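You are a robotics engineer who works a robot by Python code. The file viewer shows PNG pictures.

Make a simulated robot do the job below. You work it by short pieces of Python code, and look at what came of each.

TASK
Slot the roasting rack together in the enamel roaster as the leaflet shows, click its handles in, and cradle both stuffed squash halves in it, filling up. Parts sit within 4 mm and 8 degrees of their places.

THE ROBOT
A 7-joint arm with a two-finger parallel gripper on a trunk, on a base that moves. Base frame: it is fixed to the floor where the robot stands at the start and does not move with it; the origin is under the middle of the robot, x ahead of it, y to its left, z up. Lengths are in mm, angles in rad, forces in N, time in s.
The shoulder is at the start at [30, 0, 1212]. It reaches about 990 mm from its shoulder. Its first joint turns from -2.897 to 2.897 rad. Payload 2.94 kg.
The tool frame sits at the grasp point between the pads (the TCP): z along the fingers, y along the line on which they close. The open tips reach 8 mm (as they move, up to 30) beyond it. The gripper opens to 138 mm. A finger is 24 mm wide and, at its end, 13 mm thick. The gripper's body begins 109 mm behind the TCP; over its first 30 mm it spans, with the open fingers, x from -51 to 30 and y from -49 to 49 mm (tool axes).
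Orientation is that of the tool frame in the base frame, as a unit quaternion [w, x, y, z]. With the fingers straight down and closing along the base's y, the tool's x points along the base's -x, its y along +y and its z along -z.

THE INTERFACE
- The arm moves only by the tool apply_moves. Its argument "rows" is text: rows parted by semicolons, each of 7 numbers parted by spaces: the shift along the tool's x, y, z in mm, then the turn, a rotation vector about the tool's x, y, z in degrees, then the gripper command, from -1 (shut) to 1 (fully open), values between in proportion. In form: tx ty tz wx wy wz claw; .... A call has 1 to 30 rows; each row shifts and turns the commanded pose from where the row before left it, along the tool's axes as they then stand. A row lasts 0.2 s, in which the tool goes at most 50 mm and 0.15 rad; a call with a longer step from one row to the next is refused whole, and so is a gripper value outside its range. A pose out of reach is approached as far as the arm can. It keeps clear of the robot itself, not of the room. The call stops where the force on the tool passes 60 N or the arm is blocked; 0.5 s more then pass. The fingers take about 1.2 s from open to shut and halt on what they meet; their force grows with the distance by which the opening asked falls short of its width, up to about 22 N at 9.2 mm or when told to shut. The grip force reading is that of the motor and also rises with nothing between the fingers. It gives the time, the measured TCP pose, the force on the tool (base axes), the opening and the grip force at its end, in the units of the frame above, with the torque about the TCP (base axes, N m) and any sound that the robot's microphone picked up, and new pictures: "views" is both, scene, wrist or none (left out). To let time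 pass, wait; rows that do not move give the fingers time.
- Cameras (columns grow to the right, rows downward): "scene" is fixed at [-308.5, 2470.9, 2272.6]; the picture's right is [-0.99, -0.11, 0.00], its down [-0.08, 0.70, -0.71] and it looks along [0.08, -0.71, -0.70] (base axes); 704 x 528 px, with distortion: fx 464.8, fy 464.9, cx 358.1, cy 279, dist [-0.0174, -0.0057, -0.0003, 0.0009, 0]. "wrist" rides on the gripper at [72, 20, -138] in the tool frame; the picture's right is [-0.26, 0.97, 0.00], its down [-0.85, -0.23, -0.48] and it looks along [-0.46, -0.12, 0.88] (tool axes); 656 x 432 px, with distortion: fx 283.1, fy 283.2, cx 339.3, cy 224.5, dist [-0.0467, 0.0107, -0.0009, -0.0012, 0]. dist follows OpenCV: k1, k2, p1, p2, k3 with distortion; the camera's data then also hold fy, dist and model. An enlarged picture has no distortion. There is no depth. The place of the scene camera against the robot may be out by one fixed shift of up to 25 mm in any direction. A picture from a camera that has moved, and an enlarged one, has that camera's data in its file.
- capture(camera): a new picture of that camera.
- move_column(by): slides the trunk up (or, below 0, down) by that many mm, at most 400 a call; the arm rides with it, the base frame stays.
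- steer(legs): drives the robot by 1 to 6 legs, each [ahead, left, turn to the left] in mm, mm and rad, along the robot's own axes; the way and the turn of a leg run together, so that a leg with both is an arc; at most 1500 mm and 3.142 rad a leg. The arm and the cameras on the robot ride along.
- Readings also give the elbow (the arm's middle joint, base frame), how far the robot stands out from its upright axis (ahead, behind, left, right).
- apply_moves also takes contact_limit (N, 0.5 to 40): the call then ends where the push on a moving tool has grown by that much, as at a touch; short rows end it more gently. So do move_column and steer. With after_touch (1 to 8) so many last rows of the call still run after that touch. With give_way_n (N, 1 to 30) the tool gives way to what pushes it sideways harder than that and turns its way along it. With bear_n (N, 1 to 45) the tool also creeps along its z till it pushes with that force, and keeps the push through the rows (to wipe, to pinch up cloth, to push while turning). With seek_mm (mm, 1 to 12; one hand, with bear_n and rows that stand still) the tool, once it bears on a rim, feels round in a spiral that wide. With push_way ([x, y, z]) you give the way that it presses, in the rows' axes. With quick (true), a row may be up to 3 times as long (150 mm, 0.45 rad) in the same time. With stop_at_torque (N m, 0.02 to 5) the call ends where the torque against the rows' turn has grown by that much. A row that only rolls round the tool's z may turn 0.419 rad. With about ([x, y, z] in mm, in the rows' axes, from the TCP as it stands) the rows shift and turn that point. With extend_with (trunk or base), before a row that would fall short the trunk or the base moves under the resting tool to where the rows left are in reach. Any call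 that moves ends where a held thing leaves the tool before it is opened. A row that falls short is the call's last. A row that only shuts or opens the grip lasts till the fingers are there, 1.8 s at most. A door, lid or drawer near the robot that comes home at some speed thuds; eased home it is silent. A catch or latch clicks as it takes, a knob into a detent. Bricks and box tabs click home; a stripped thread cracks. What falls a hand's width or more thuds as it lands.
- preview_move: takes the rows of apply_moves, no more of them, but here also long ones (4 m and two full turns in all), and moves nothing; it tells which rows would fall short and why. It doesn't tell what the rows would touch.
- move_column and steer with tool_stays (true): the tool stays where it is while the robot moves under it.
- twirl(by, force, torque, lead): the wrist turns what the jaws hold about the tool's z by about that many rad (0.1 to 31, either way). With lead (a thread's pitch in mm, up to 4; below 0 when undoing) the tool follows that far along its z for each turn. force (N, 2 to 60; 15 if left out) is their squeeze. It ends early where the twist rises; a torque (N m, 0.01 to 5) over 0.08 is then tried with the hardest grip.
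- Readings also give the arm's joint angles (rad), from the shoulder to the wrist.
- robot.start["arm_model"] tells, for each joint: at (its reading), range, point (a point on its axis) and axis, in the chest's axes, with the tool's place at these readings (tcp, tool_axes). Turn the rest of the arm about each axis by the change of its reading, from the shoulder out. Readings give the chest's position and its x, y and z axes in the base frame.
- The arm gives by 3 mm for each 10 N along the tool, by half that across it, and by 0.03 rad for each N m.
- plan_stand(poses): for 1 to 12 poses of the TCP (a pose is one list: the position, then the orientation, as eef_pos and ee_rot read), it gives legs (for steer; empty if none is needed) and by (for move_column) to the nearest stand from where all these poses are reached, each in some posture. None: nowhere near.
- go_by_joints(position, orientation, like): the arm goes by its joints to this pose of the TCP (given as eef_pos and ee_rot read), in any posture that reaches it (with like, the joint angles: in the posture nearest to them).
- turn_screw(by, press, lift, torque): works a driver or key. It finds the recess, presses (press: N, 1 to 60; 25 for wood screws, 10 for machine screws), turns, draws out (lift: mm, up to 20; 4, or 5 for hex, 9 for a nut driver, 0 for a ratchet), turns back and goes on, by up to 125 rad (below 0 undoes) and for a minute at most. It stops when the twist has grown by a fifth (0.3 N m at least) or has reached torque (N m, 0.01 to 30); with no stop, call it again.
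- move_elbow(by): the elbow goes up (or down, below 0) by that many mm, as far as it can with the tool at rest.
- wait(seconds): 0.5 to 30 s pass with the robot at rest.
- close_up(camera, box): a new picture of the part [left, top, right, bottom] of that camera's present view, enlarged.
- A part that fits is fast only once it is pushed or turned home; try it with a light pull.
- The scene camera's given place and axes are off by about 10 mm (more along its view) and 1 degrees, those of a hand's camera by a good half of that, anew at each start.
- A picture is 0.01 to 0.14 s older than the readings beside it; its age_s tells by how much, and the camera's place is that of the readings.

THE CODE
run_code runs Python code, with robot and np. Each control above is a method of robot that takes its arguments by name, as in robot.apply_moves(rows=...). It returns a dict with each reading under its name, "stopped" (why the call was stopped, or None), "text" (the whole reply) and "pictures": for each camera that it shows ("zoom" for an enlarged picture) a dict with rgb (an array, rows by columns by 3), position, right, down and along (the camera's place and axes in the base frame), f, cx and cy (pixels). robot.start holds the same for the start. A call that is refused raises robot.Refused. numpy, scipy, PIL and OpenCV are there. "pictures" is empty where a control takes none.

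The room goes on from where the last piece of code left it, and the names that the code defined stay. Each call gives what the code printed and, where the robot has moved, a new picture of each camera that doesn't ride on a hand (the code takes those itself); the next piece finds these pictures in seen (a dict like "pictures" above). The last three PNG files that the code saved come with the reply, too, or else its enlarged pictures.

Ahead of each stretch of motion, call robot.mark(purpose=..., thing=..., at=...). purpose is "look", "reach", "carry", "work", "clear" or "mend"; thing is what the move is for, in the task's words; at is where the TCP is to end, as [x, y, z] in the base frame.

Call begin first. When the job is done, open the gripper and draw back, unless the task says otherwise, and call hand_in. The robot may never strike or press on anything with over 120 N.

Request:
begin()

```text
The code runs in /workdir/runs/start0.
time: 0.0
eef_pos: [-74.0, -307.0, 1154.5]
ee_rot: [0.001, 0.0, 1.0, 0.0]
contact_force: [-0.2, -0.2, -0.2]
moment: [0.0, -0.03, 0.01]
grip_width: 137.8
gripper_force: 0.0
joint angles: [0.169, -0.778, -1.23, 2.185, -0.745, 1.351, -1.08]
elbow: [-218.5, 10.9, 1476.8]
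trunk travel left (down, up): [-432.0, 21.0]
robot x, y, heading: [2.7, 0.6, 0.002]
stands out: [283.0, 292.0, 283.0, 400.0]
chest position: [0.0, -0.4, 1212.9]
chest axes: [[1.0, 0.0, 0.0], [0.0, 1.0, 0.0], [0.0, 0.0, 1.0]]
at 0 s; pictures: scene
```

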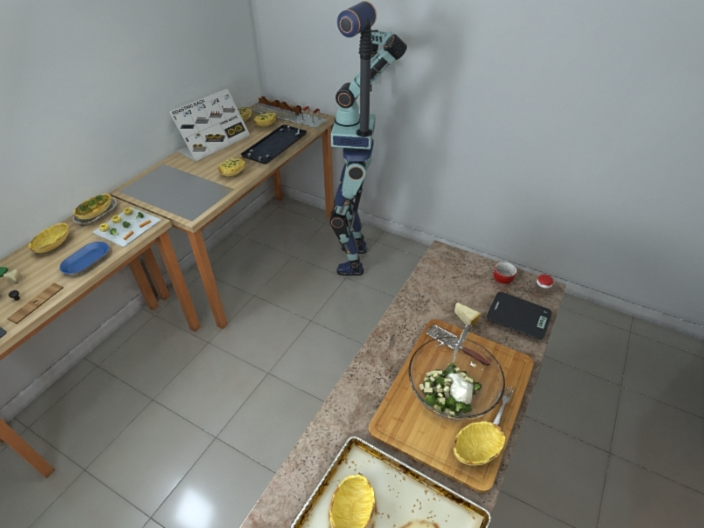

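```python
print(robot.start.keys())
print(robot.start['text'])
print(robot.start['arm_model'])
from PIL import Image
def save(p,name):
    Image.fromarray(np.asarray(p['rgb']).astype(np.uint8)).save(name)
r=robot.close_up(camera='scene',box=[160,80,260,165]); save(r['pictures']['zoom'],'a.png'); print({k:v for k,v in r['pictures']['zoom'].items() if k!='rgb'}, r['pictures']['zoom']['rgb'].shape)
r=robot.close_up(camera='scene',box=[210,85,340,185]); save(r['pictures']['zoom'],'b.png')
r=robot.capture(camera='wrist'); save(r['pictures']['wrist'],'c.png')
print({k:v for k,v in r['pictures']['wrist'].items() if k!='rgb'})
```

```text
dict_keys(['stopped', 'text', 'time', 'eef_pos', 'ee_rot', 'contact_force', 'moment', 'grip_width', 'gripper_force', 'joint angles', 'elbow', 'trunk travel left (down, up)', 'robot x, y, heading', 'stands out', 'chest position', 'chest axes', 'pictures', 'arm_model'])
time: 0.0
eef_pos: [-74.0, -307.0, 1154.5]
ee_rot: [0.001, 0.0, 1.0, 0.0]
contact_force: [-0.2, -0.2, -0.2]
moment: [0.0, -0.03, 0.01]
grip_width: 137.8
gripper_force: 0.0
joint angles: [0.169, -0.778, -1.23, 2.185, -0.745, 1.351, -1.08]
elbow: [-218.5, 10.9, 1476.8]
trunk travel left (down, up): [-432.0, 21.0]
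robot x, y, heading: [2.7, 0.6, 0.002]
stands out: [283.0, 292.0, 283.0, 400.0]
chest position: [0.0, -0.4, 1212.9]
chest axes: [[1.0, 0.0, 0.0], [0.0, 1.0, 0.0], [0.0, 0.0, 1.0]]
{'at': [0.16912, -0.77824, -1.22976, 2.18463, -0.74473, 1.35054, -1.07966], 'range': [[-2.86234, 2.86234], [-1.46608, 2.05949], [-2.56563, 2.56563], [0.03491, 2.56563], [-2.86234, 2.86234], [-2.00713, 2.00713], [-3.00197, 3.00197]], 'point': [[30.0, 0.0, -140.0], [30.0, 0.0, 0.0], [-44.7, 12.8, 76.9], [-216.5, 9.4, 264.4], [-182.8, -102.7, 264.5], [-73.1, -307.5, 212.6], [-73.1, -307.5, 142.6]], 'axis': [[0.0, 0.0, -1.0], [0.1684, 0.9857, 0.0], [-0.692, 0.1182, 0.7122], [0.7179, 0.2166, 0.6616], [0.4607, -0.8603, -0.2183], [0.8815, 0.4721, 0.0001], [0.0002, -0.0001, -1.0]], 'slides': [False, False, False, False, False, False, False], 'tcp': [-73.0, -307.5, -59.4], 'tool_axes': [[-1.0, -0.0005, -0.0002], [-0.0005, 1.0, -0.0001], [0.0002, -0.0001, -1.0]]}
{'position': array([-308.5, 2470.9, 2272.6]), 'right': array([-0.9938, -0.1113,  0.    ]), 'down': array([-0.0781,  0.6977, -0.7122]), 'along': array([ 0.0792, -0.7077, -0.702 ]), 'f': 2825.8, 'cx': 1258.1, 'cy': 1218.9, 'age_s': 0.118} (525, 704, 3)
{'position': array([-146.2, -288.6, 1290.3]), 'right': array([ 2.625e-01,  9.649e-01, -6.000e-04]), 'down': array([ 0.8489, -0.2306,  0.4756]), 'along': array([ 0.4588, -0.1254, -0.8797]), 'f': 283.1, 'cx': 339.3, 'cy': 224.5, 'fy': 283.2, 'dist': array([-0.0467,  0.0107, -0.0009, -0.0012,  0.    ]), 'model': 'radial', 'age_s': 0.109}
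at 0 s; pictures: a.png, b.png, c.png
```

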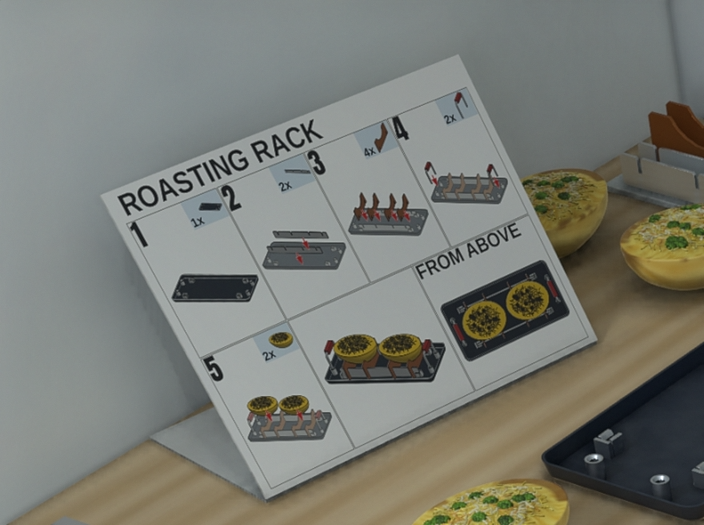

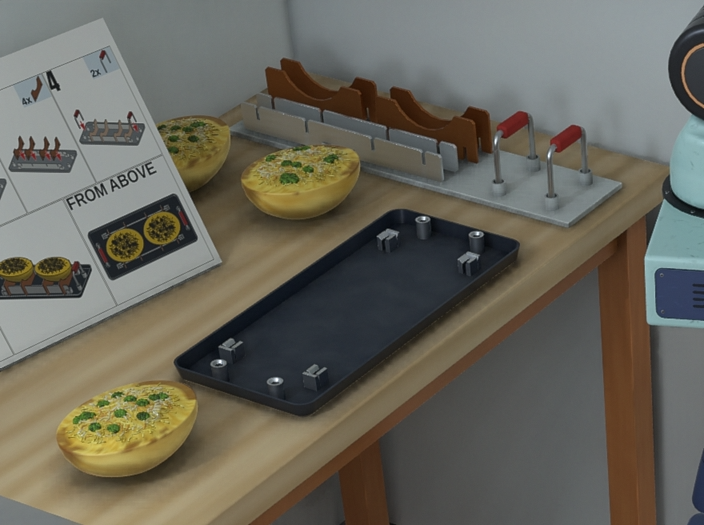

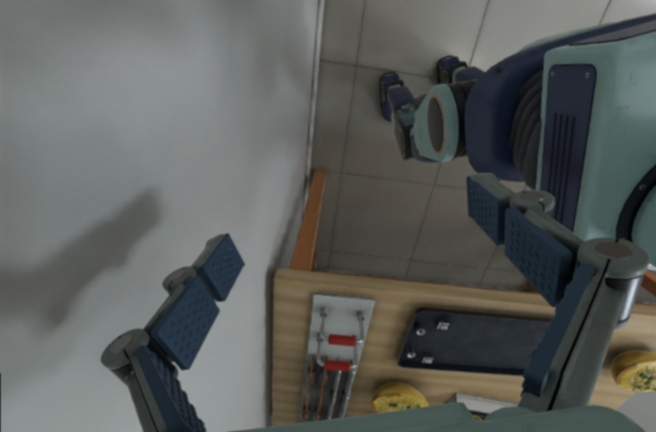

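```python
def zoom(cam,box,name,scale=1.5):
    r=robot.close_up(camera=cam,box=box); p=r['pictures']['zoom']
    im=Image.fromarray(np.asarray(p['rgb']).astype(np.uint8))
    if scale!=1: im=im.resize((int(im.width*scale),int(im.height*scale)),Image.LANCZOS)
    im.save(name); return p
z1=zoom('scene',[168,88,240,132],'a.png')
z2=zoom('scene',[182,112,250,162],'b.png')
z3=zoom('scene',[250,88,330,132],'c.png')
print(z3['rgb'].shape,z3['f'])
```

```text
(525, 704, 3) 4067.4
at 0 s; pictures: a.png, b.png, c.png
```

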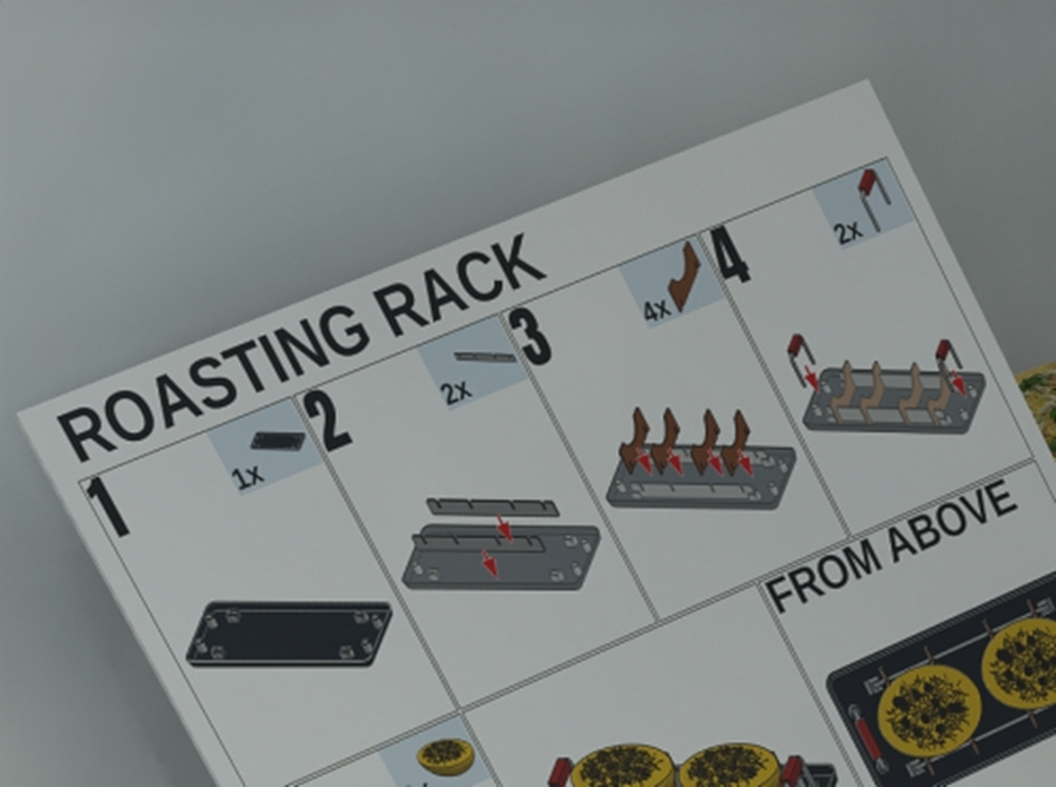

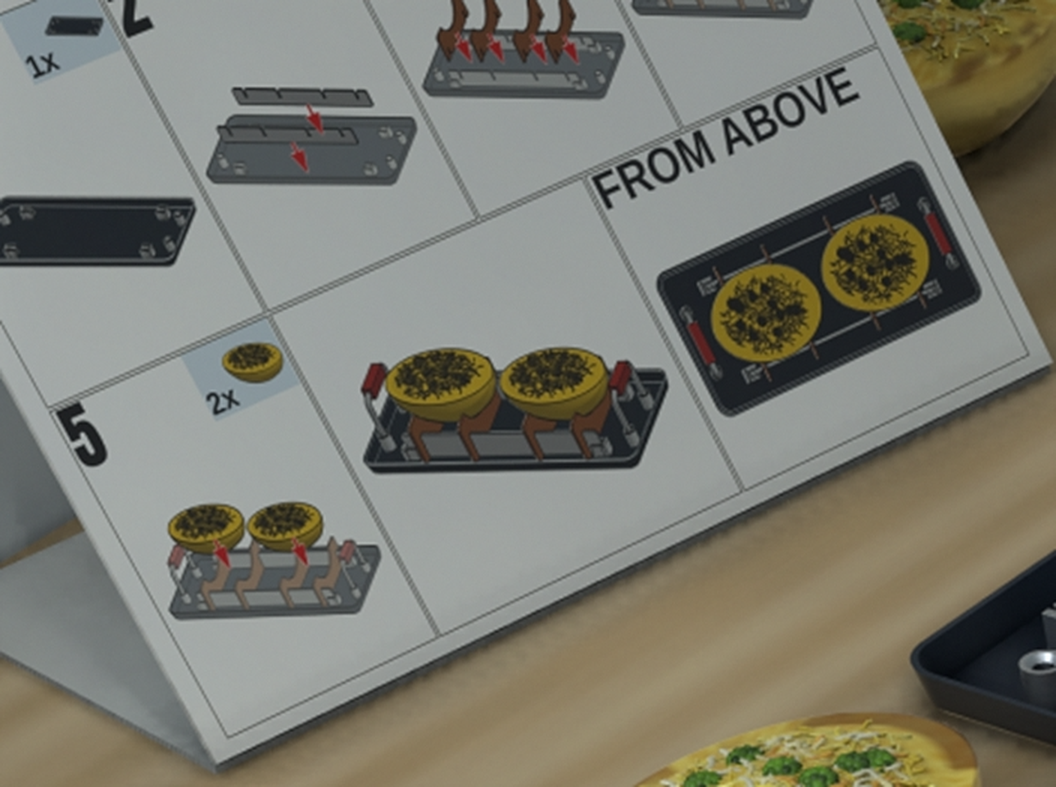

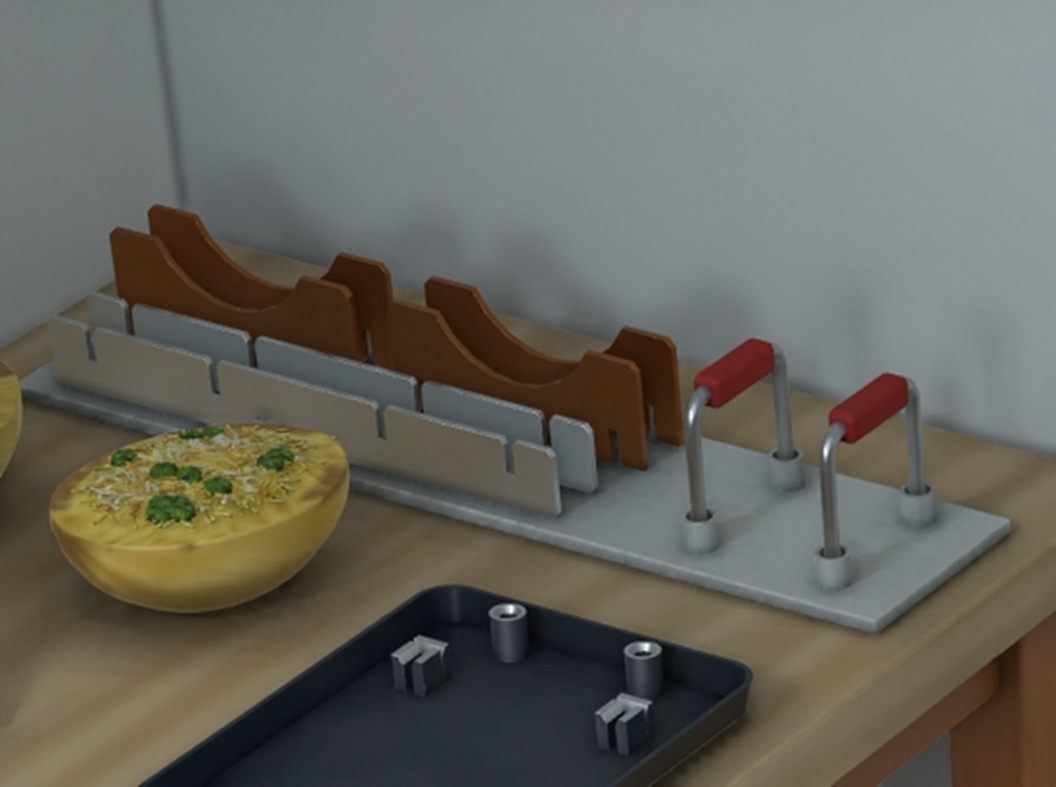

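```python
z1=zoom('scene',[228,95,288,140],'a.png')
z2=zoom('scene',[205,140,265,185],'b.png')
z3=zoom('scene',[0,170,180,305],'c.png')
```

```text
at 0 s; pictures: a.png, b.png, c.png
```

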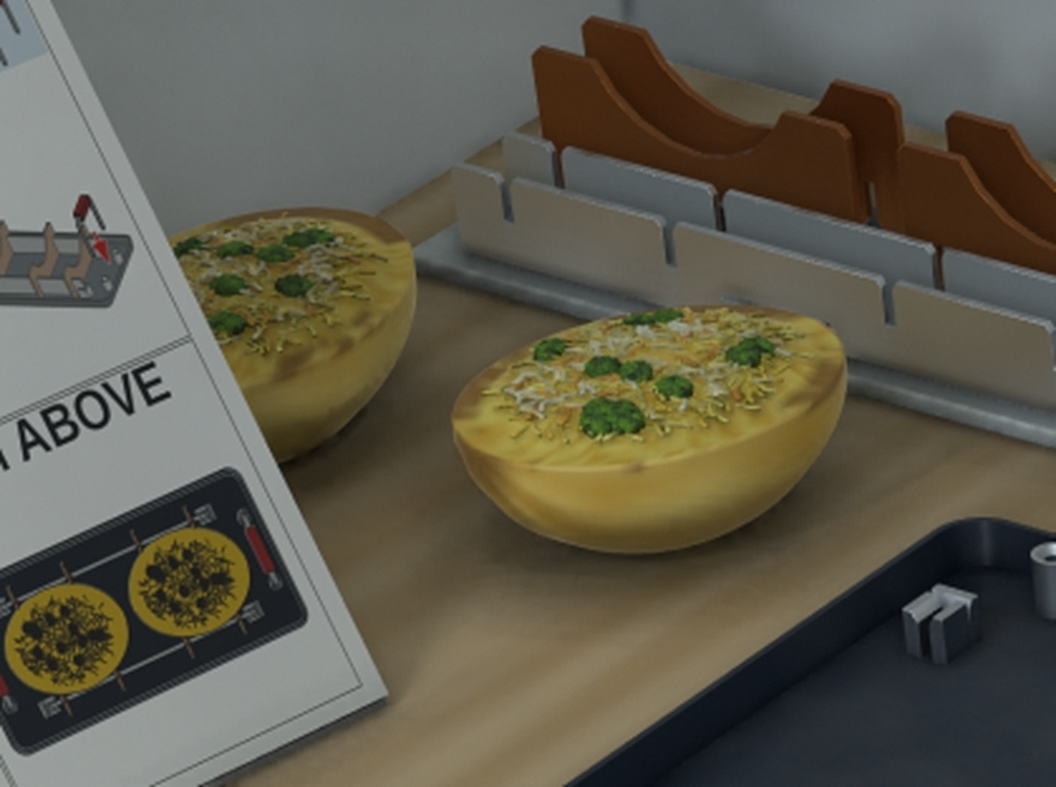

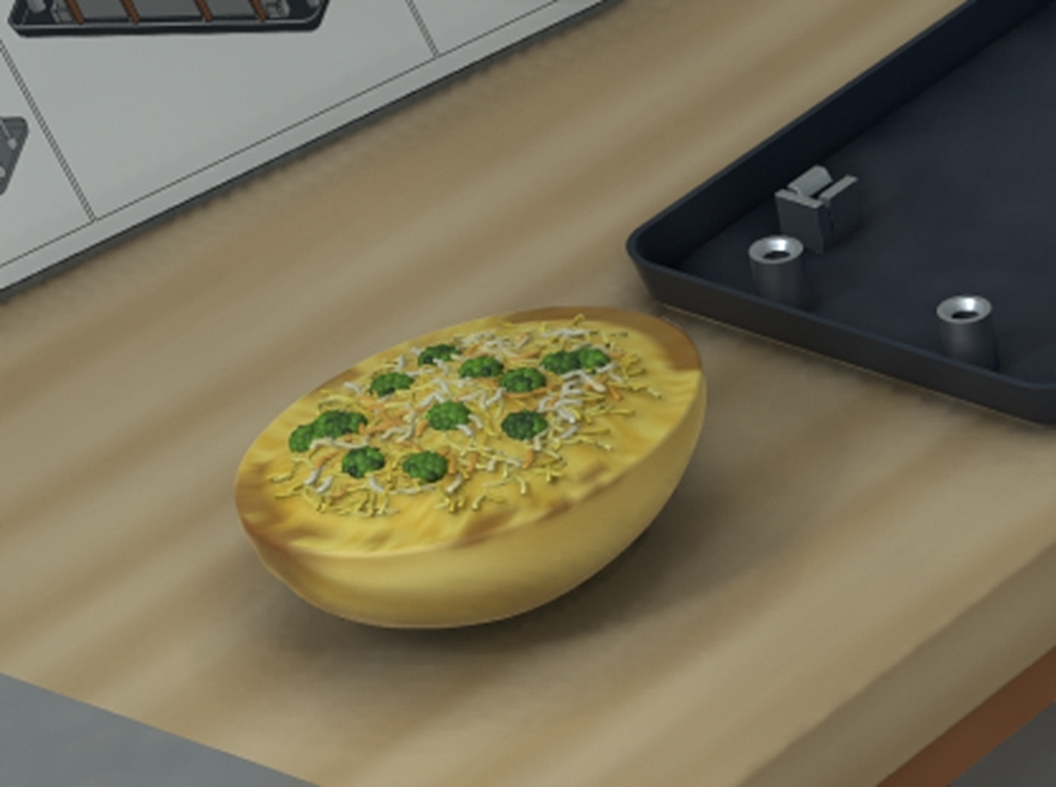

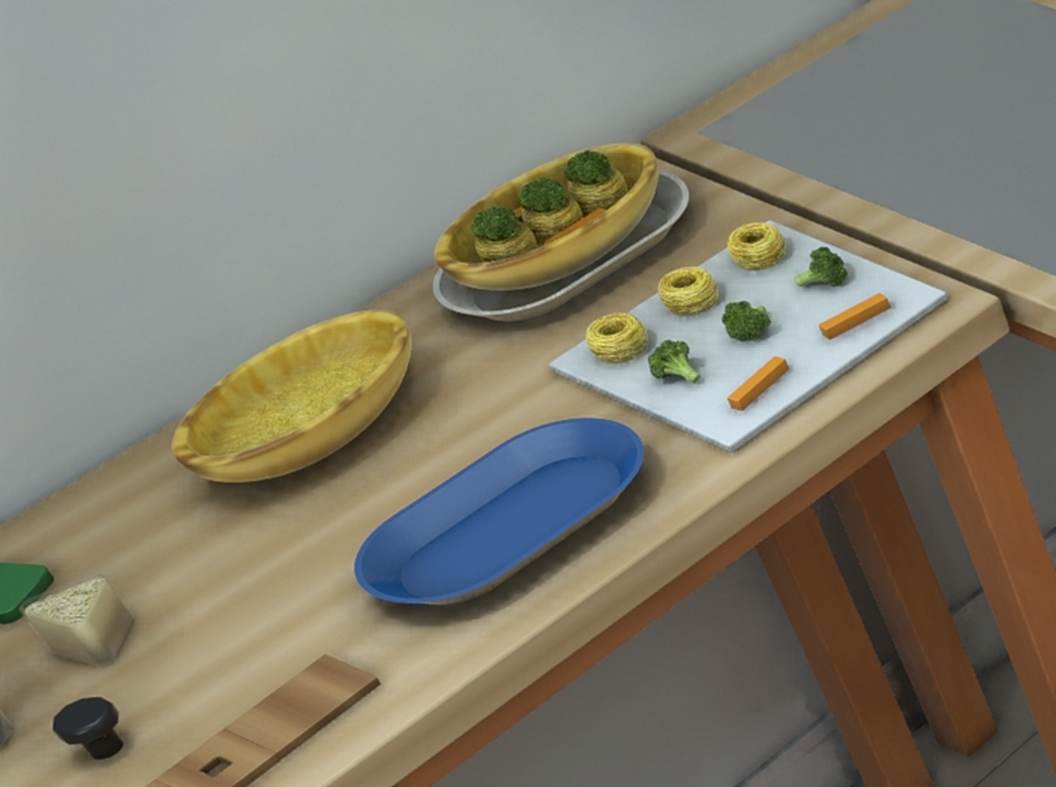

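```python
w1=zoom('wrist',[280,280,460,432],'a.png')
w2=zoom('wrist',[380,280,560,432],'b.png')
w3=zoom('wrist',[520,280,656,432],'c.png')
print({k:v for k,v in w1.items() if k!='rgb'}, w1['rgb'].shape)
```

```text
{'position': array([-146.2, -288.6, 1290.3]), 'right': array([ 2.625e-01,  9.649e-01, -6.000e-04]), 'down': array([ 0.8489, -0.2306,  0.4756]), 'along': array([ 0.4588, -0.1254, -0.8797]), 'f': 779.4, 'cx': 239.3, 'cy': -153.2, 'age_s': 0.109} (437, 656, 3)
at 0 s; pictures: a.png, b.png, c.png
```

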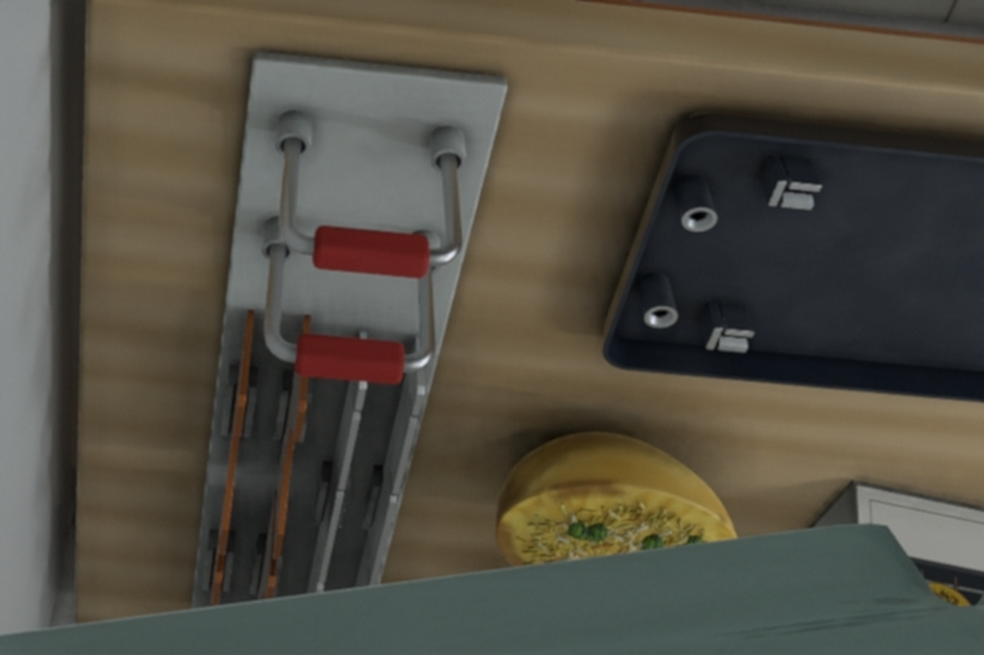

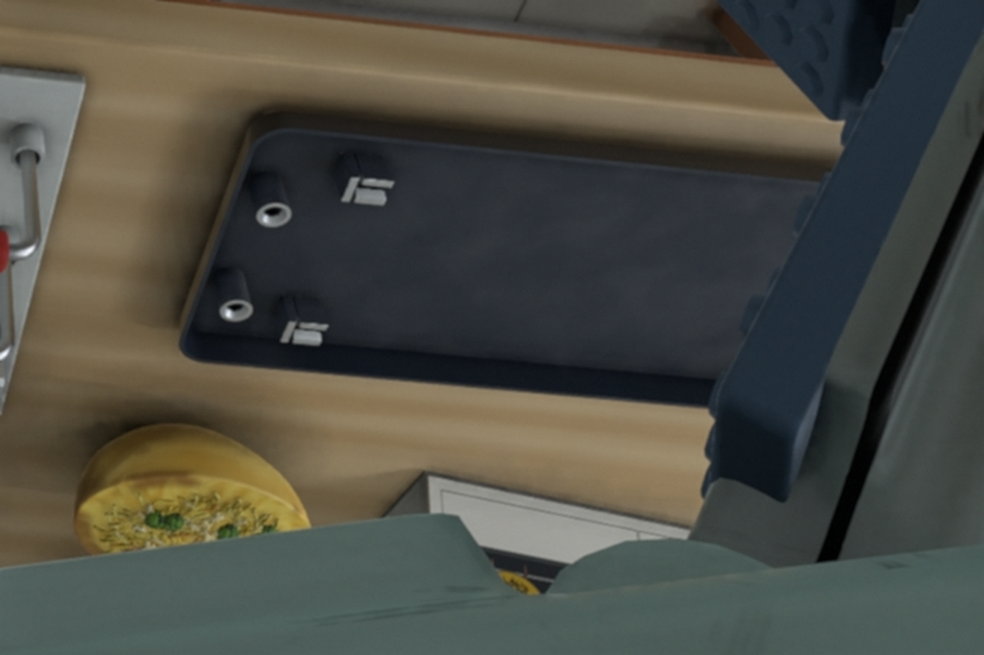

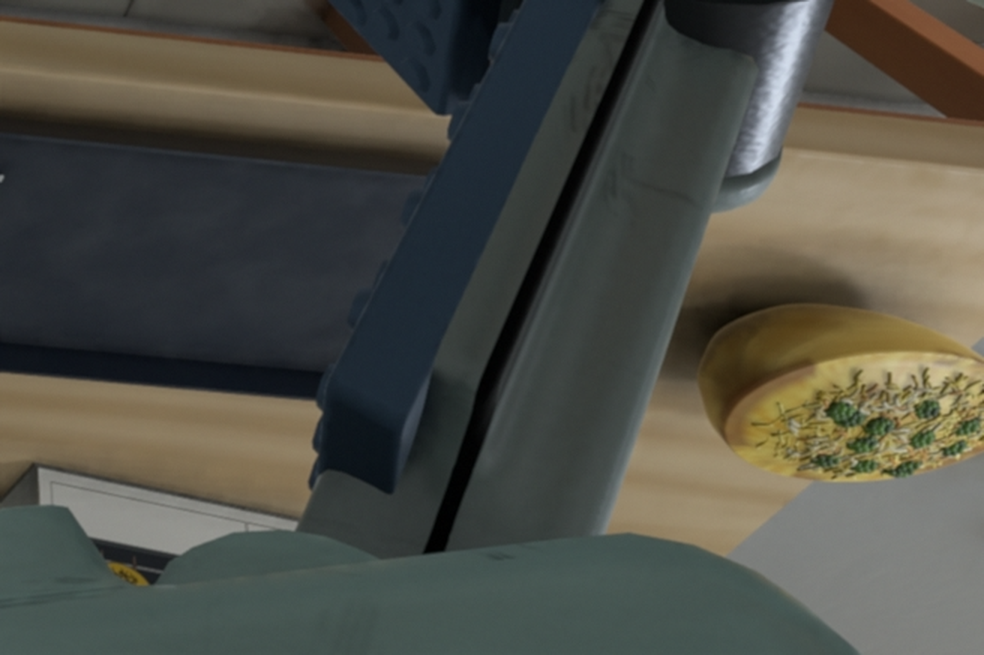

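```python
import cv2
from scipy.spatial.transform import Rotation as Rot
from scipy.optimize import least_squares
np.set_printoptions(precision=2,suppress=True,linewidth=150)
def axes(p):
    M=np.array([p['right'],p['down'],p['along']],float).T
    U,_,Vt=np.linalg.svd(M); return U@Vt
def ray(p,u,v):
    fx=p['f']; fy=p.get('fy',fx)
    if p.get('dist') is not None:
        K=np.array([[fx,0,p['cx']],[0,fy,p['cy']],[0,0,1.]])
        x,y=cv2.undistortPoints(np.array([[[u,v]]],float),K,np.array(p['dist'],float))[0,0]
    else: x=(u-p['cx'])/fx; y=(v-p['cy'])/fy
    d=axes(p)@np.array([x,y,1.]); return np.array(p['position'],float), d/np.linalg.norm(d)
def proj(p,X):
    X=np.atleast_2d(np.array(X,float)); c=(X-np.array(p['position']))@axes(p)
    fx=p['f']; fy=p.get('fy',fx)
    if p.get('dist') is not None:
        K=np.array([[fx,0,p['cx']],[0,fy,p['cy']],[0,0,1.]])
        return cv2.projectPoints(c,np.zeros(3),np.zeros(3),K,np.array(p['dist'],float))[0][:,0].squeeze()
    return np.c_[fx*c[:,0]/c[:,2]+p['cx'],fy*c[:,1]/c[:,2]+p['cy']].squeeze()
def onz(p,u,v,z):
    o,d=ray(p,u,v); return o+d*(z-o[2])/d[2]
def tri(obs):
    A=np.zeros((3,3));b=np.zeros(3); rs=[]
    for p,u,v in obs:
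        o,d=ray(p,u,v); M=np.eye(3)-np.outer(d,d); A+=M;b+=M@o; rs.append((o,M))
    X=np.linalg.solve(A,b); return X,np.array([np.linalg.norm(M@(X-o)) for o,M in rs])
s3=robot.close_up(camera='scene',box=[250,88,330,132])['pictures']['zoom']
k=1/1.5
for n,a,b in [('sock far',(508,611),(660,316)),('sock near',(643,650),(699,218)),('plate corner',(877,625),(507,82)),('plate corner2',(1010,521),(254,57)),('hsock',(831,553),(448,153)),('hsock2',(917,490),(293,140)),('clipfar',(420,645),(730,338)),('clipnear',(624,703),(795,194)),('red1',(868,402),(371,252)),('red2',(733,367),(350,360))]:
    print(n,*tri([(s3,a[0]*k,a[1]*k),(w1,b[0]*k,b[1]*k)]))
```

```text
sock far [ 449.82 -279.77  870.76] [4.5 4.5]
sock near [ 376.52 -248.92  870.93] [3.62 3.62]
plate corner [ 276.66 -327.09  851.4 ] [3. 3.]
plate corner2 [ 228.45 -444.6   851.58] [3.61 3.61]
hsock [ 304.09 -364.98  866.92] [5.5 5.5]
hsock2 [ 273.45 -437.37  867.73] [4.96 4.96]
clipfar [ 485.37 -244.63  867.49] [5.62 5.62]
clipnear [ 375.37 -198.89  868.55] [4.08 4.08]
red1 [ 288.9  -401.85  929.34] [4.47 4.47]
red2 [ 362.69 -432.42  928.75] [5.28 5.28]
at 0 s; pictures: 014_zoom.png
```

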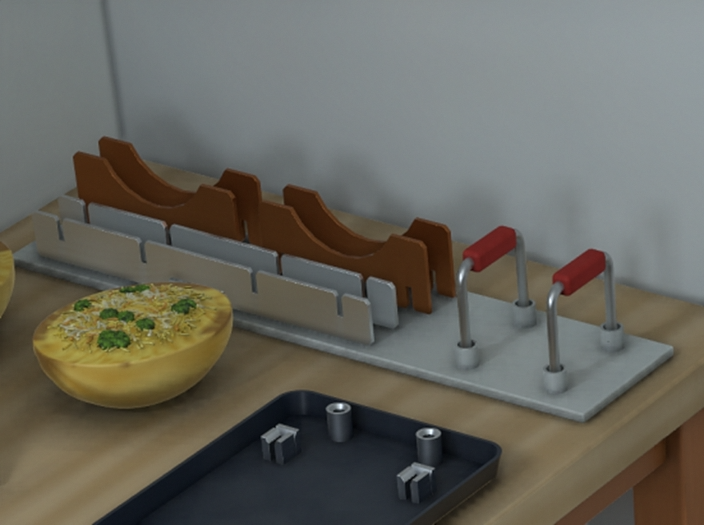

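```python
s4=zoom('scene',[236,116,312,170],'a.png')
th=np.radians(-22.7); U=np.array([np.cos(th),np.sin(th),0]); V=np.array([-np.sin(th),np.cos(th),0]); Z=np.array([0,0,1.])
def uv(X): return np.array([X@U,X@V,X[2]])
def onplane(p,u,v,P0,n):
    o,d=ray(p,u,v); return o+d*((np.array(P0)-o)@n)/(d@n)
for n,a,z in [('rail1 near bottom',(560,516),852),('rail1 far bottom',(57,381),852),('rail2 near bottom',(596,492),852),('crad1 near bottom',(646,470),852),('crad2 near bottom',(683,446),852),('plate corner',(877,625),851),('plate corner2',(1010,521),851),('plate far',(17,383),851),('hsock',(831,553),867),('hsock2',(917,490),867),('hsock3',(699,517),867),('hsock4',(786,456),867),('sock far',(508,611),871),('sock near',(643,650),871)]:
    X=onz(s3,a[0]*k,a[1]*k,z); print(n,X,uv(X))
P=onz(s3,560*k,516*k,852)
for a in [(556,450),(510,441),(512,473),(381,405),(214,362),(90,328),(50,316)]: print('rail',uv(onplane(s3,a[0]*k,a[1]*k,P,V)))
P=onz(s3,646*k,470*k,852)
for a in [(640,364),(588,352),(510,380),(436,310),(388,300),(615,430),(350,288),(302,279),(155,236),(110,228)]: print('crad',uv(onplane(s3,a[0]*k,a[1]*k,P,V)))
# top view
def topview(p,z,u0,u1,v0,v1,s=1.0):
    vv,uu=np.meshgrid(np.arange(v1,v0,-1/s),np.arange(u1,u0,-1/s))
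    X=uu[...,None]*U+vv[...,None]*V+z*Z
    px=proj(p,X.reshape(-1,3)).reshape(*uu.shape,2).astype(np.float32)
    return cv2.remap(np.asarray(p['rgb']).astype(np.uint8),px[...,0],px[...,1],cv2.INTER_CUBIC)
s5=robot.close_up(camera='scene',box=[160,70,350,200])['pictures']['zoom']
Image.fromarray(topview(s5,845,300,1000,-450,650)).save('b.png')
Image.fromarray(topview(s5,895,300,1000,-450,650)).save('c.png')
```

```text
rail1 near bottom [ 460.71 -429.4   852.  ] [ 590.73 -218.35  852.  ]
rail1 far bottom [ 757.76 -553.24  852.  ] [ 912.56 -217.96  852.  ]
rail2 near bottom [ 448.06 -457.95  852.  ] [ 590.08 -249.56  852.  ]
crad1 near bottom [ 427.62 -485.4   852.  ] [ 581.81 -282.78  852.  ]
crad2 near bottom [ 414.1 -514.7  852. ] [ 580.65 -315.03  852.  ]
plate corner [ 279.77 -332.53  851.  ] [ 386.43 -198.81  851.  ]
plate corner2 [ 232.17 -451.48  851.  ] [ 388.42 -326.91  851.  ]
plate far [ 778.86 -550.67  851.  ] [ 931.04 -207.45  851.  ]
hsock [ 309.41 -374.06  867.  ] [ 429.8  -225.68  867.  ]
hsock2 [ 278.52 -447.36  867.  ] [ 429.59 -305.22  867.  ]
hsock3 [ 382.68 -405.49  867.  ] [ 509.52 -226.4   867.  ]
hsock4 [ 351.77 -477.8   867.  ] [ 508.91 -305.04  867.  ]
sock far [ 454.16 -287.38  871.  ] [529.88 -89.85 871.  ]
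sock near [ 380.07 -254.86  871.  ] [448.99 -88.45 871.  ]
rail [ 588.9  -218.35  887.41]
rail [ 617.43 -218.35  885.69]
rail [ 618.39 -218.35  868.53]
rail [ 697.66 -218.35  886.68]
rail [ 803.97 -218.35  886.  ]
rail [ 884.35 -218.35  886.65]
rail [ 910.46 -218.35  887.44]
crad [ 579.35 -282.78  908.84]
crad [ 611.48 -282.78  908.09]
crad [ 663.36 -282.78  881.87]
crad [ 706.29 -282.78  909.66]
crad [ 736.89 -282.78  908.37]
crad [ 599.16 -282.78  869.5 ]
crad [ 760.94 -282.78  909.59]
crad [ 792.01 -282.78  907.75]
crad [ 887.1  -282.78  910.61]
crad [ 917.13 -282.78  908.62]
at 0 s; pictures: a.png, b.png, c.png
```

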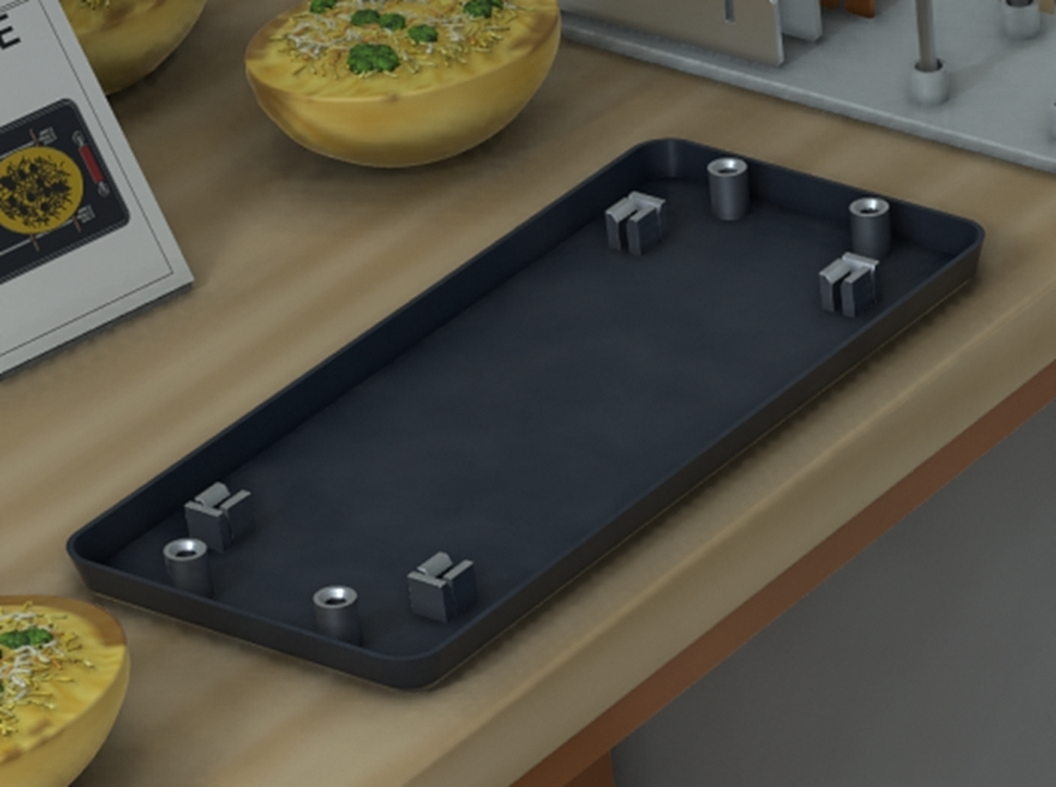

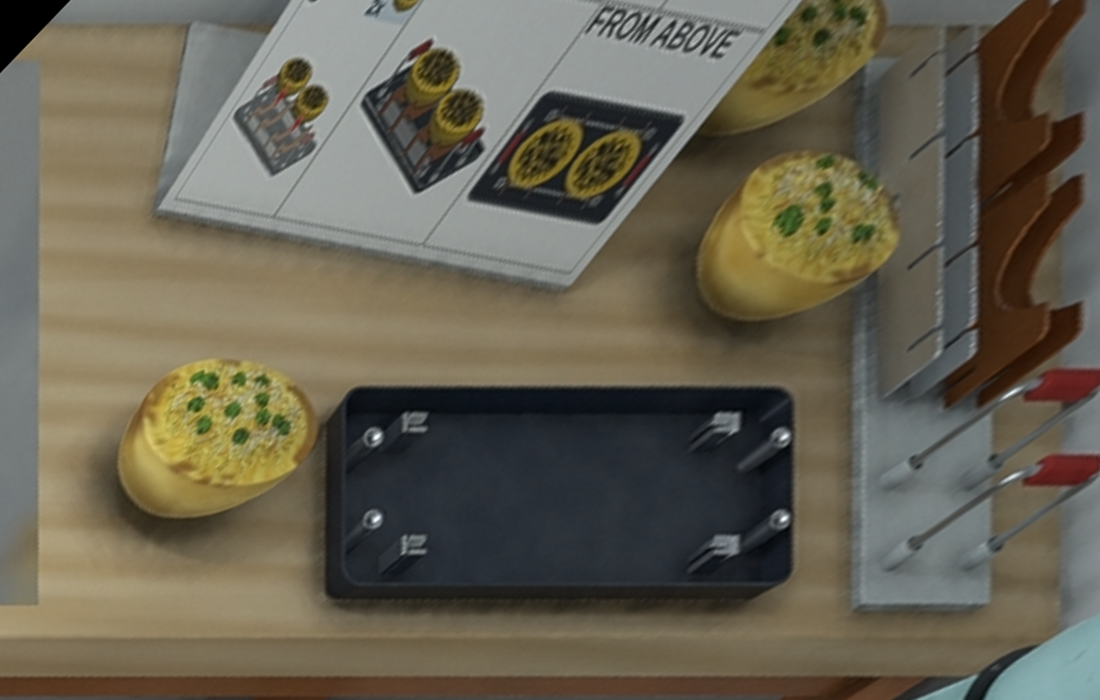

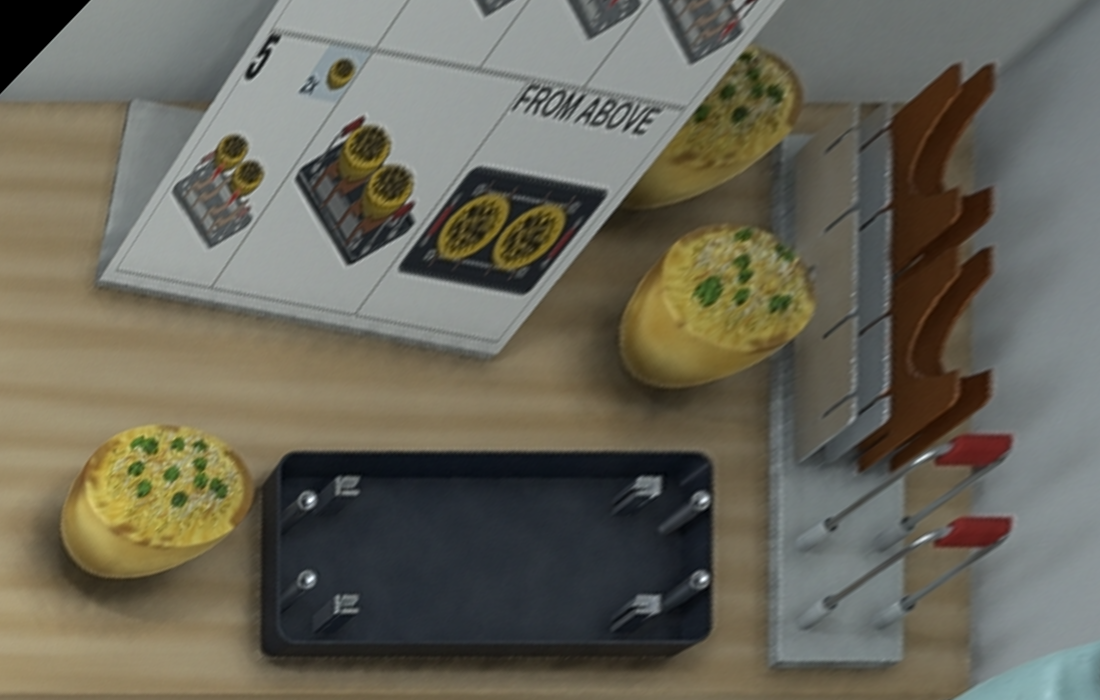

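```python
s6=zoom('scene',[270,100,430,290],'a.png')
s7=zoom('scene',[300,0,440,130],'b.png')
def W(u,v,z): return u*U+v*V+z*Z
def Rdown(phi):
    # tool down; phi: heading (deg, base) of tool -x
    a=np.radians(phi); x=-np.array([np.cos(a),np.sin(a),0]); z=-Z; y=np.cross(z,x); return np.array([x,y,z]).T
def quat(R):
    q=Rot.from_matrix(R).as_quat(); return [q[3],q[0],q[1],q[2]]
def pose(P,R): return [float(v) for v in list(P)+quat(R)]
T=np.degrees(th)
poses=[pose(W(750,-215,878),Rdown(T)),pose(W(840,-310,872),Rdown(T)),pose(W(430,110,875),Rdown(T+90)),pose(W(550,110,875),Rdown(T+90)),pose(W(490,310,925),Rdown(T)),pose(W(430,-260,925),Rdown(T-90)),pose(W(515,485,880),Rdown(T+90)),pose(W(710,-85,880),Rdown(T+70))]
print(robot.plan_stand(poses=poses))
print(robot.plan_stand(poses=poses[:6]))
print(robot.plan_stand(poses=poses[1:2]))
print(robot.plan_stand(poses=poses[0:1]))
w0=robot.capture(camera='wrist')['pictures']['wrist']
for n,a,z in [('table corner',(274,268),845),('wall floor',(322,60),0),('wall floor',(312,165),0),('leg foot',(320,168),0)]:
    print(n,uv(onz(w0,*a,z)))
w4=zoom('wrist',[260,0,656,290],'c.png')
```

```text
{'stopped': None, 'text': 'legs: [[150.0, -150.0, 0.0]]\nby: -100.0', 'legs': [[150.0, -150.0, 0.0]], 'by': -100.0, 'pictures': {}}
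{'stopped': None, 'text': 'legs: [[150.0, -150.0, 0.0]]\nby: -100.0', 'legs': [[150.0, -150.0, 0.0]], 'by': -100.0, 'pictures': {}}
{'stopped': None, 'text': 'legs: [[375.0, -150.0, 0.0]]\nby: -400.0', 'legs': [[375.0, -150.0, 0.0]], 'by': -400.0, 'pictures': {}}
{'stopped': None, 'text': 'legs: [[150.0, -150.0, 0.0]]\nby: -100.0', 'legs': [[150.0, -150.0, 0.0]], 'by': -100.0, 'pictures': {}}
table corner [ 327.91 -405.66  845.  ]
wall floor [ -61.09 -397.48    0.  ]
wall floor [ 372.49 -399.73    0.  ]
leg foot [ 381.98 -361.33    0.  ]
at 0 s; pictures: scene, a.png, b.png, c.png
```

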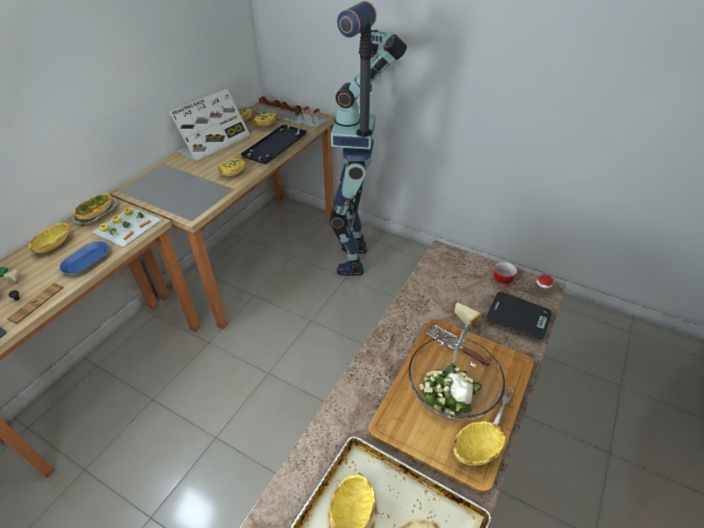

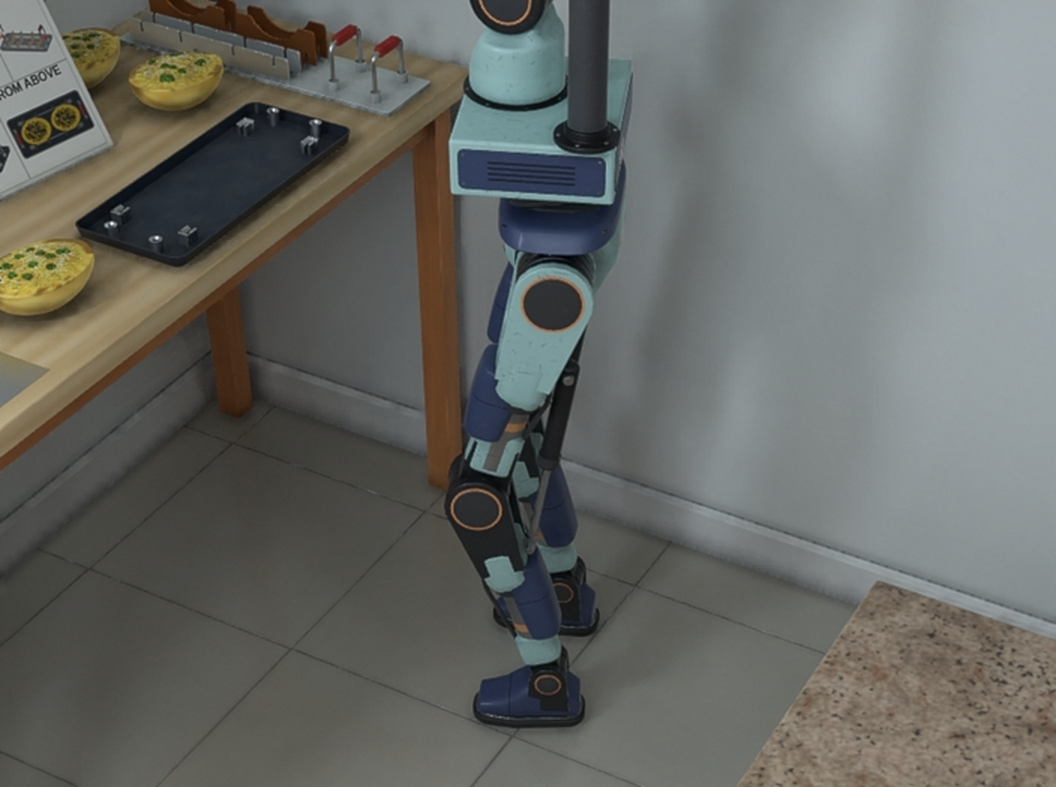

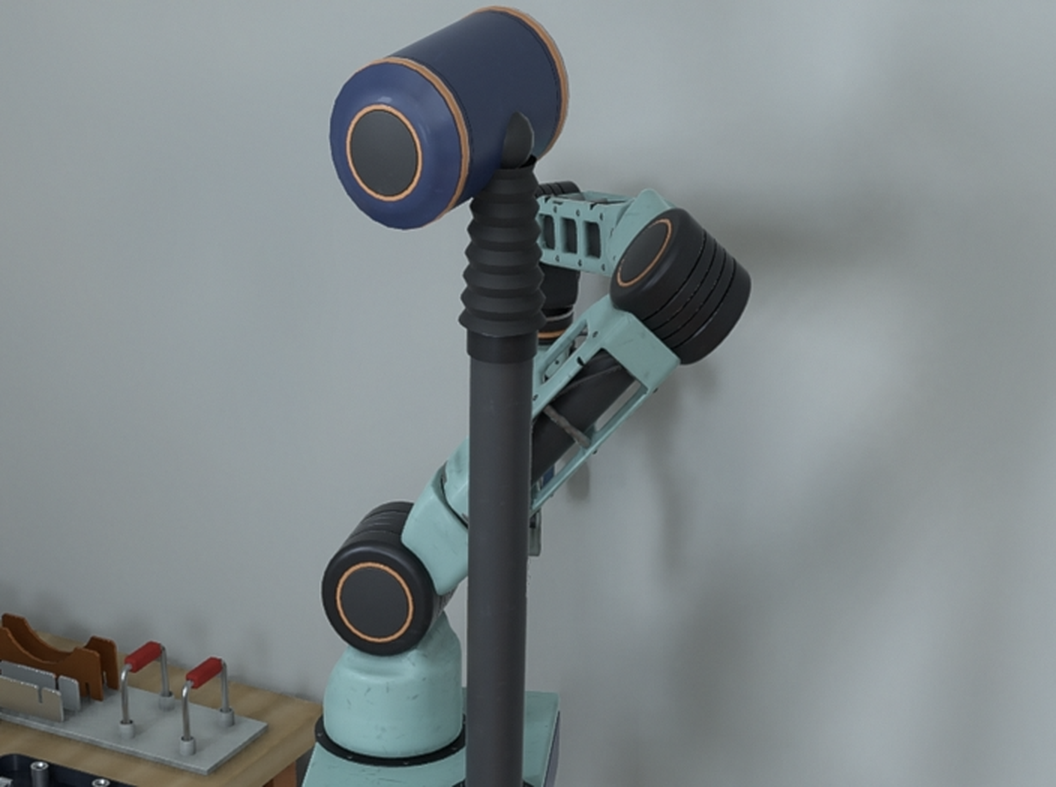

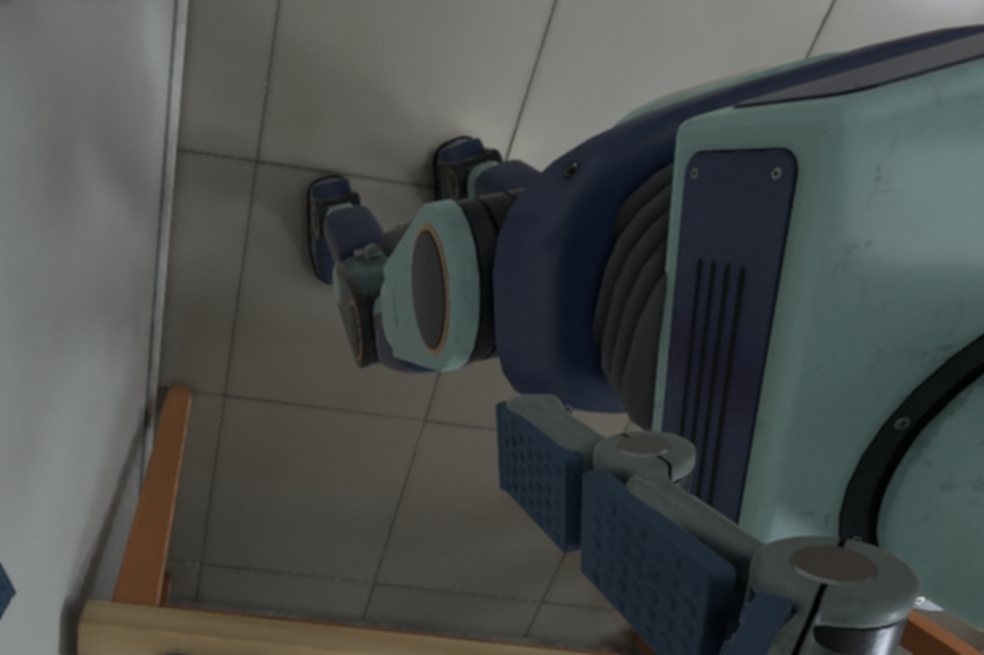

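```python
Y=np.array([0,1.,0])
for n,a,y in [('hip',(552,303),190),('knee',(477,508),180),('knee front',(446,490),150),('thigh front',(497,400),150),('thigh front2',(466,420),130),('pelvis front',(500,235),130),('trunk front',(451,192),150),('trunk back',(612,200),150),('toe',(474,710),130),('heel',(585,712),130)]:
    print(n,onplane(s6,a[0]*k,a[1]*k,[0,y,0],Y))
print('table edge',uv(onz(s4,700*k,590*k,845)),uv(onz(w1,700*k,60*k,845)))
AM=robot.start['arm_model']
def fk(q):
    Tm=np.eye(4); pts=[]
    for qi,a0,pt,ax in zip(q,AM['at'],AM['point'],AM['axis']):
        pt=np.array(pt); ax=np.array(ax)/np.linalg.norm(ax)
        pts.append((Tm@np.r_[pt,1])[:3])
        Rr=Rot.from_rotvec(ax*(qi-a0)).as_matrix(); M=np.eye(4); M[:3,:3]=Rr; M[:3,3]=pt-Rr@pt; Tm=Tm@M
    return (Tm@np.r_[AM['tcp'],1])[:3], Tm[:3,:3]@np.array(AM['tool_axes']).T, np.array(pts)
for e in [0.035,0.3,0.6,0.9,2.3,2.56]:
    q=list(AM['at']); q[3]=e; print(e,np.linalg.norm(fk(q)[2][5]-[30,0,0]))
last=robot.start
def Rq(q): return Rot.from_quat([q[1],q[2],q[3],q[0]]).as_matrix()
print(repr(last['ee_rot']),repr(last['eef_pos']))
r=robot.capture(camera='wrist'); print(r['text'], r.keys())
def gcmd(w): return float(np.clip(w/138*2-1,-1,1))
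def mkrows(P0,R0,samples):
    rows=[];P=np.array(P0,float);R=R0
    for Pn,Rn,w in samples:
        d=R.T@(Pn-P); rv=np.degrees(Rot.from_matrix(R.T@Rn).as_rotvec())
        rows.append(' '.join('%.3f'%v for v in list(d)+list(rv))+' %.4f'%gcmd(w)); P,R=Pn,Rn
    return rows
def smooth_path(pts,rad=40):
    pts=[np.array(p,float) for p in pts]; out=[pts[0]]
    for i in range(1,len(pts)-1):
        a,b,c=pts[i-1],pts[i],pts[i+1]; la=np.linalg.norm(b-a); lc=np.linalg.norm(c-b)
        r=rad[i-1] if np.ndim(rad) else rad
        p0=b+(a-b)/la*min(r,la*(0.9 if i==1 else .5)); p1=b+(c-b)/lc*min(r,lc*(0.9 if i==len(pts)-2 else .5))
        for t in np.linspace(0,1,12): out.append((1-t)**2*p0+2*t*(1-t)*b+t*t*p1)
    out.append(pts[-1]); out=np.array(out); s=np.r_[0,np.cumsum(np.linalg.norm(np.diff(out,axis=0),axis=1))]
    return out,s
def plan(P0,R0,w0,pts,R1,w1,step=38,astep=7.5,rad=40,rot=(0,0),grip=(0,0),acc=12,end=None):
    # rot/grip: (mm after start, mm before end) between which the turn / finger change runs
    path,s=smooth_path([P0]+list(pts),rad); L=max(s[-1],1e-6)
    rv=Rot.from_matrix(R0.T@R1).as_rotvec(); ang=np.degrees(np.linalg.norm(rv))
    fr=lambda x,ab: np.clip((x-ab[0])/max(L-ab[0]-ab[1],1e-6),0,1)
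    ss=np.linspace(0,L,600); cost=np.maximum(np.diff(ss),np.diff(fr(ss,rot))*ang/astep*step); c=np.r_[0,np.cumsum(cost)]; C=c[-1]
    n=1
    while True:
        i=np.arange(n); v=np.minimum(step,np.minimum(acc*(i+0.7),(end or acc)*(n-i-0.3)))
        if v.sum()>=C: break
        n+=1
    xs=np.interp(np.cumsum(v)/v.sum()*C,c,ss)
    return [(np.array([np.interp(x,s,path[:,j]) for j in range(3)]),R0@Rot.from_rotvec(rv*fr(x,rot)).as_matrix(),w0+(w1-w0)*fr(x,grip)) for x in xs]
P0=np.array(last['eef_pos']);R0=Rq(last['ee_rot'])
sm=plan(P0,R0,138,[[200,-270,1150],[450,-90,1090]],Rdown(0),40,rad=150)
rows=mkrows(P0,R0,sm); print(len(rows)); print(robot.preview_move(rows='; '.join(rows))['text'])
```

```text
hip [-39.48 190.   852.86]
knee [ 77.42 180.   482.67]
knee front [129.29 150.   489.65]
thigh front [ 46.69 150.   660.03]
thigh front2 [ 97.26 130.   606.92]
pelvis front [ 39.1 130.  917.6]
trunk front [101.09 150.   989.34]
trunk back [-115.83  150.    990.84]
toe [104.63 130.     9.43]
heel [-85.81 130.    24.97]
table edge [345.52 196.81 845.  ] [ 356.27 -101.12  845.  ]
0.035 711.0690496372267
0.3 712.2432411334318
0.6 698.5149109958011
0.9 669.1027721219731
2.3 352.6486659661265
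2.56 269.3441960038287
[0.001, 0.0, 1.0, 0.0] [-74.0, -307.0, 1154.5]
taken dict_keys(['stopped', 'text', 'taken', 'pictures'])
19
every row is in reach
at 0 s; pictures: scene
```

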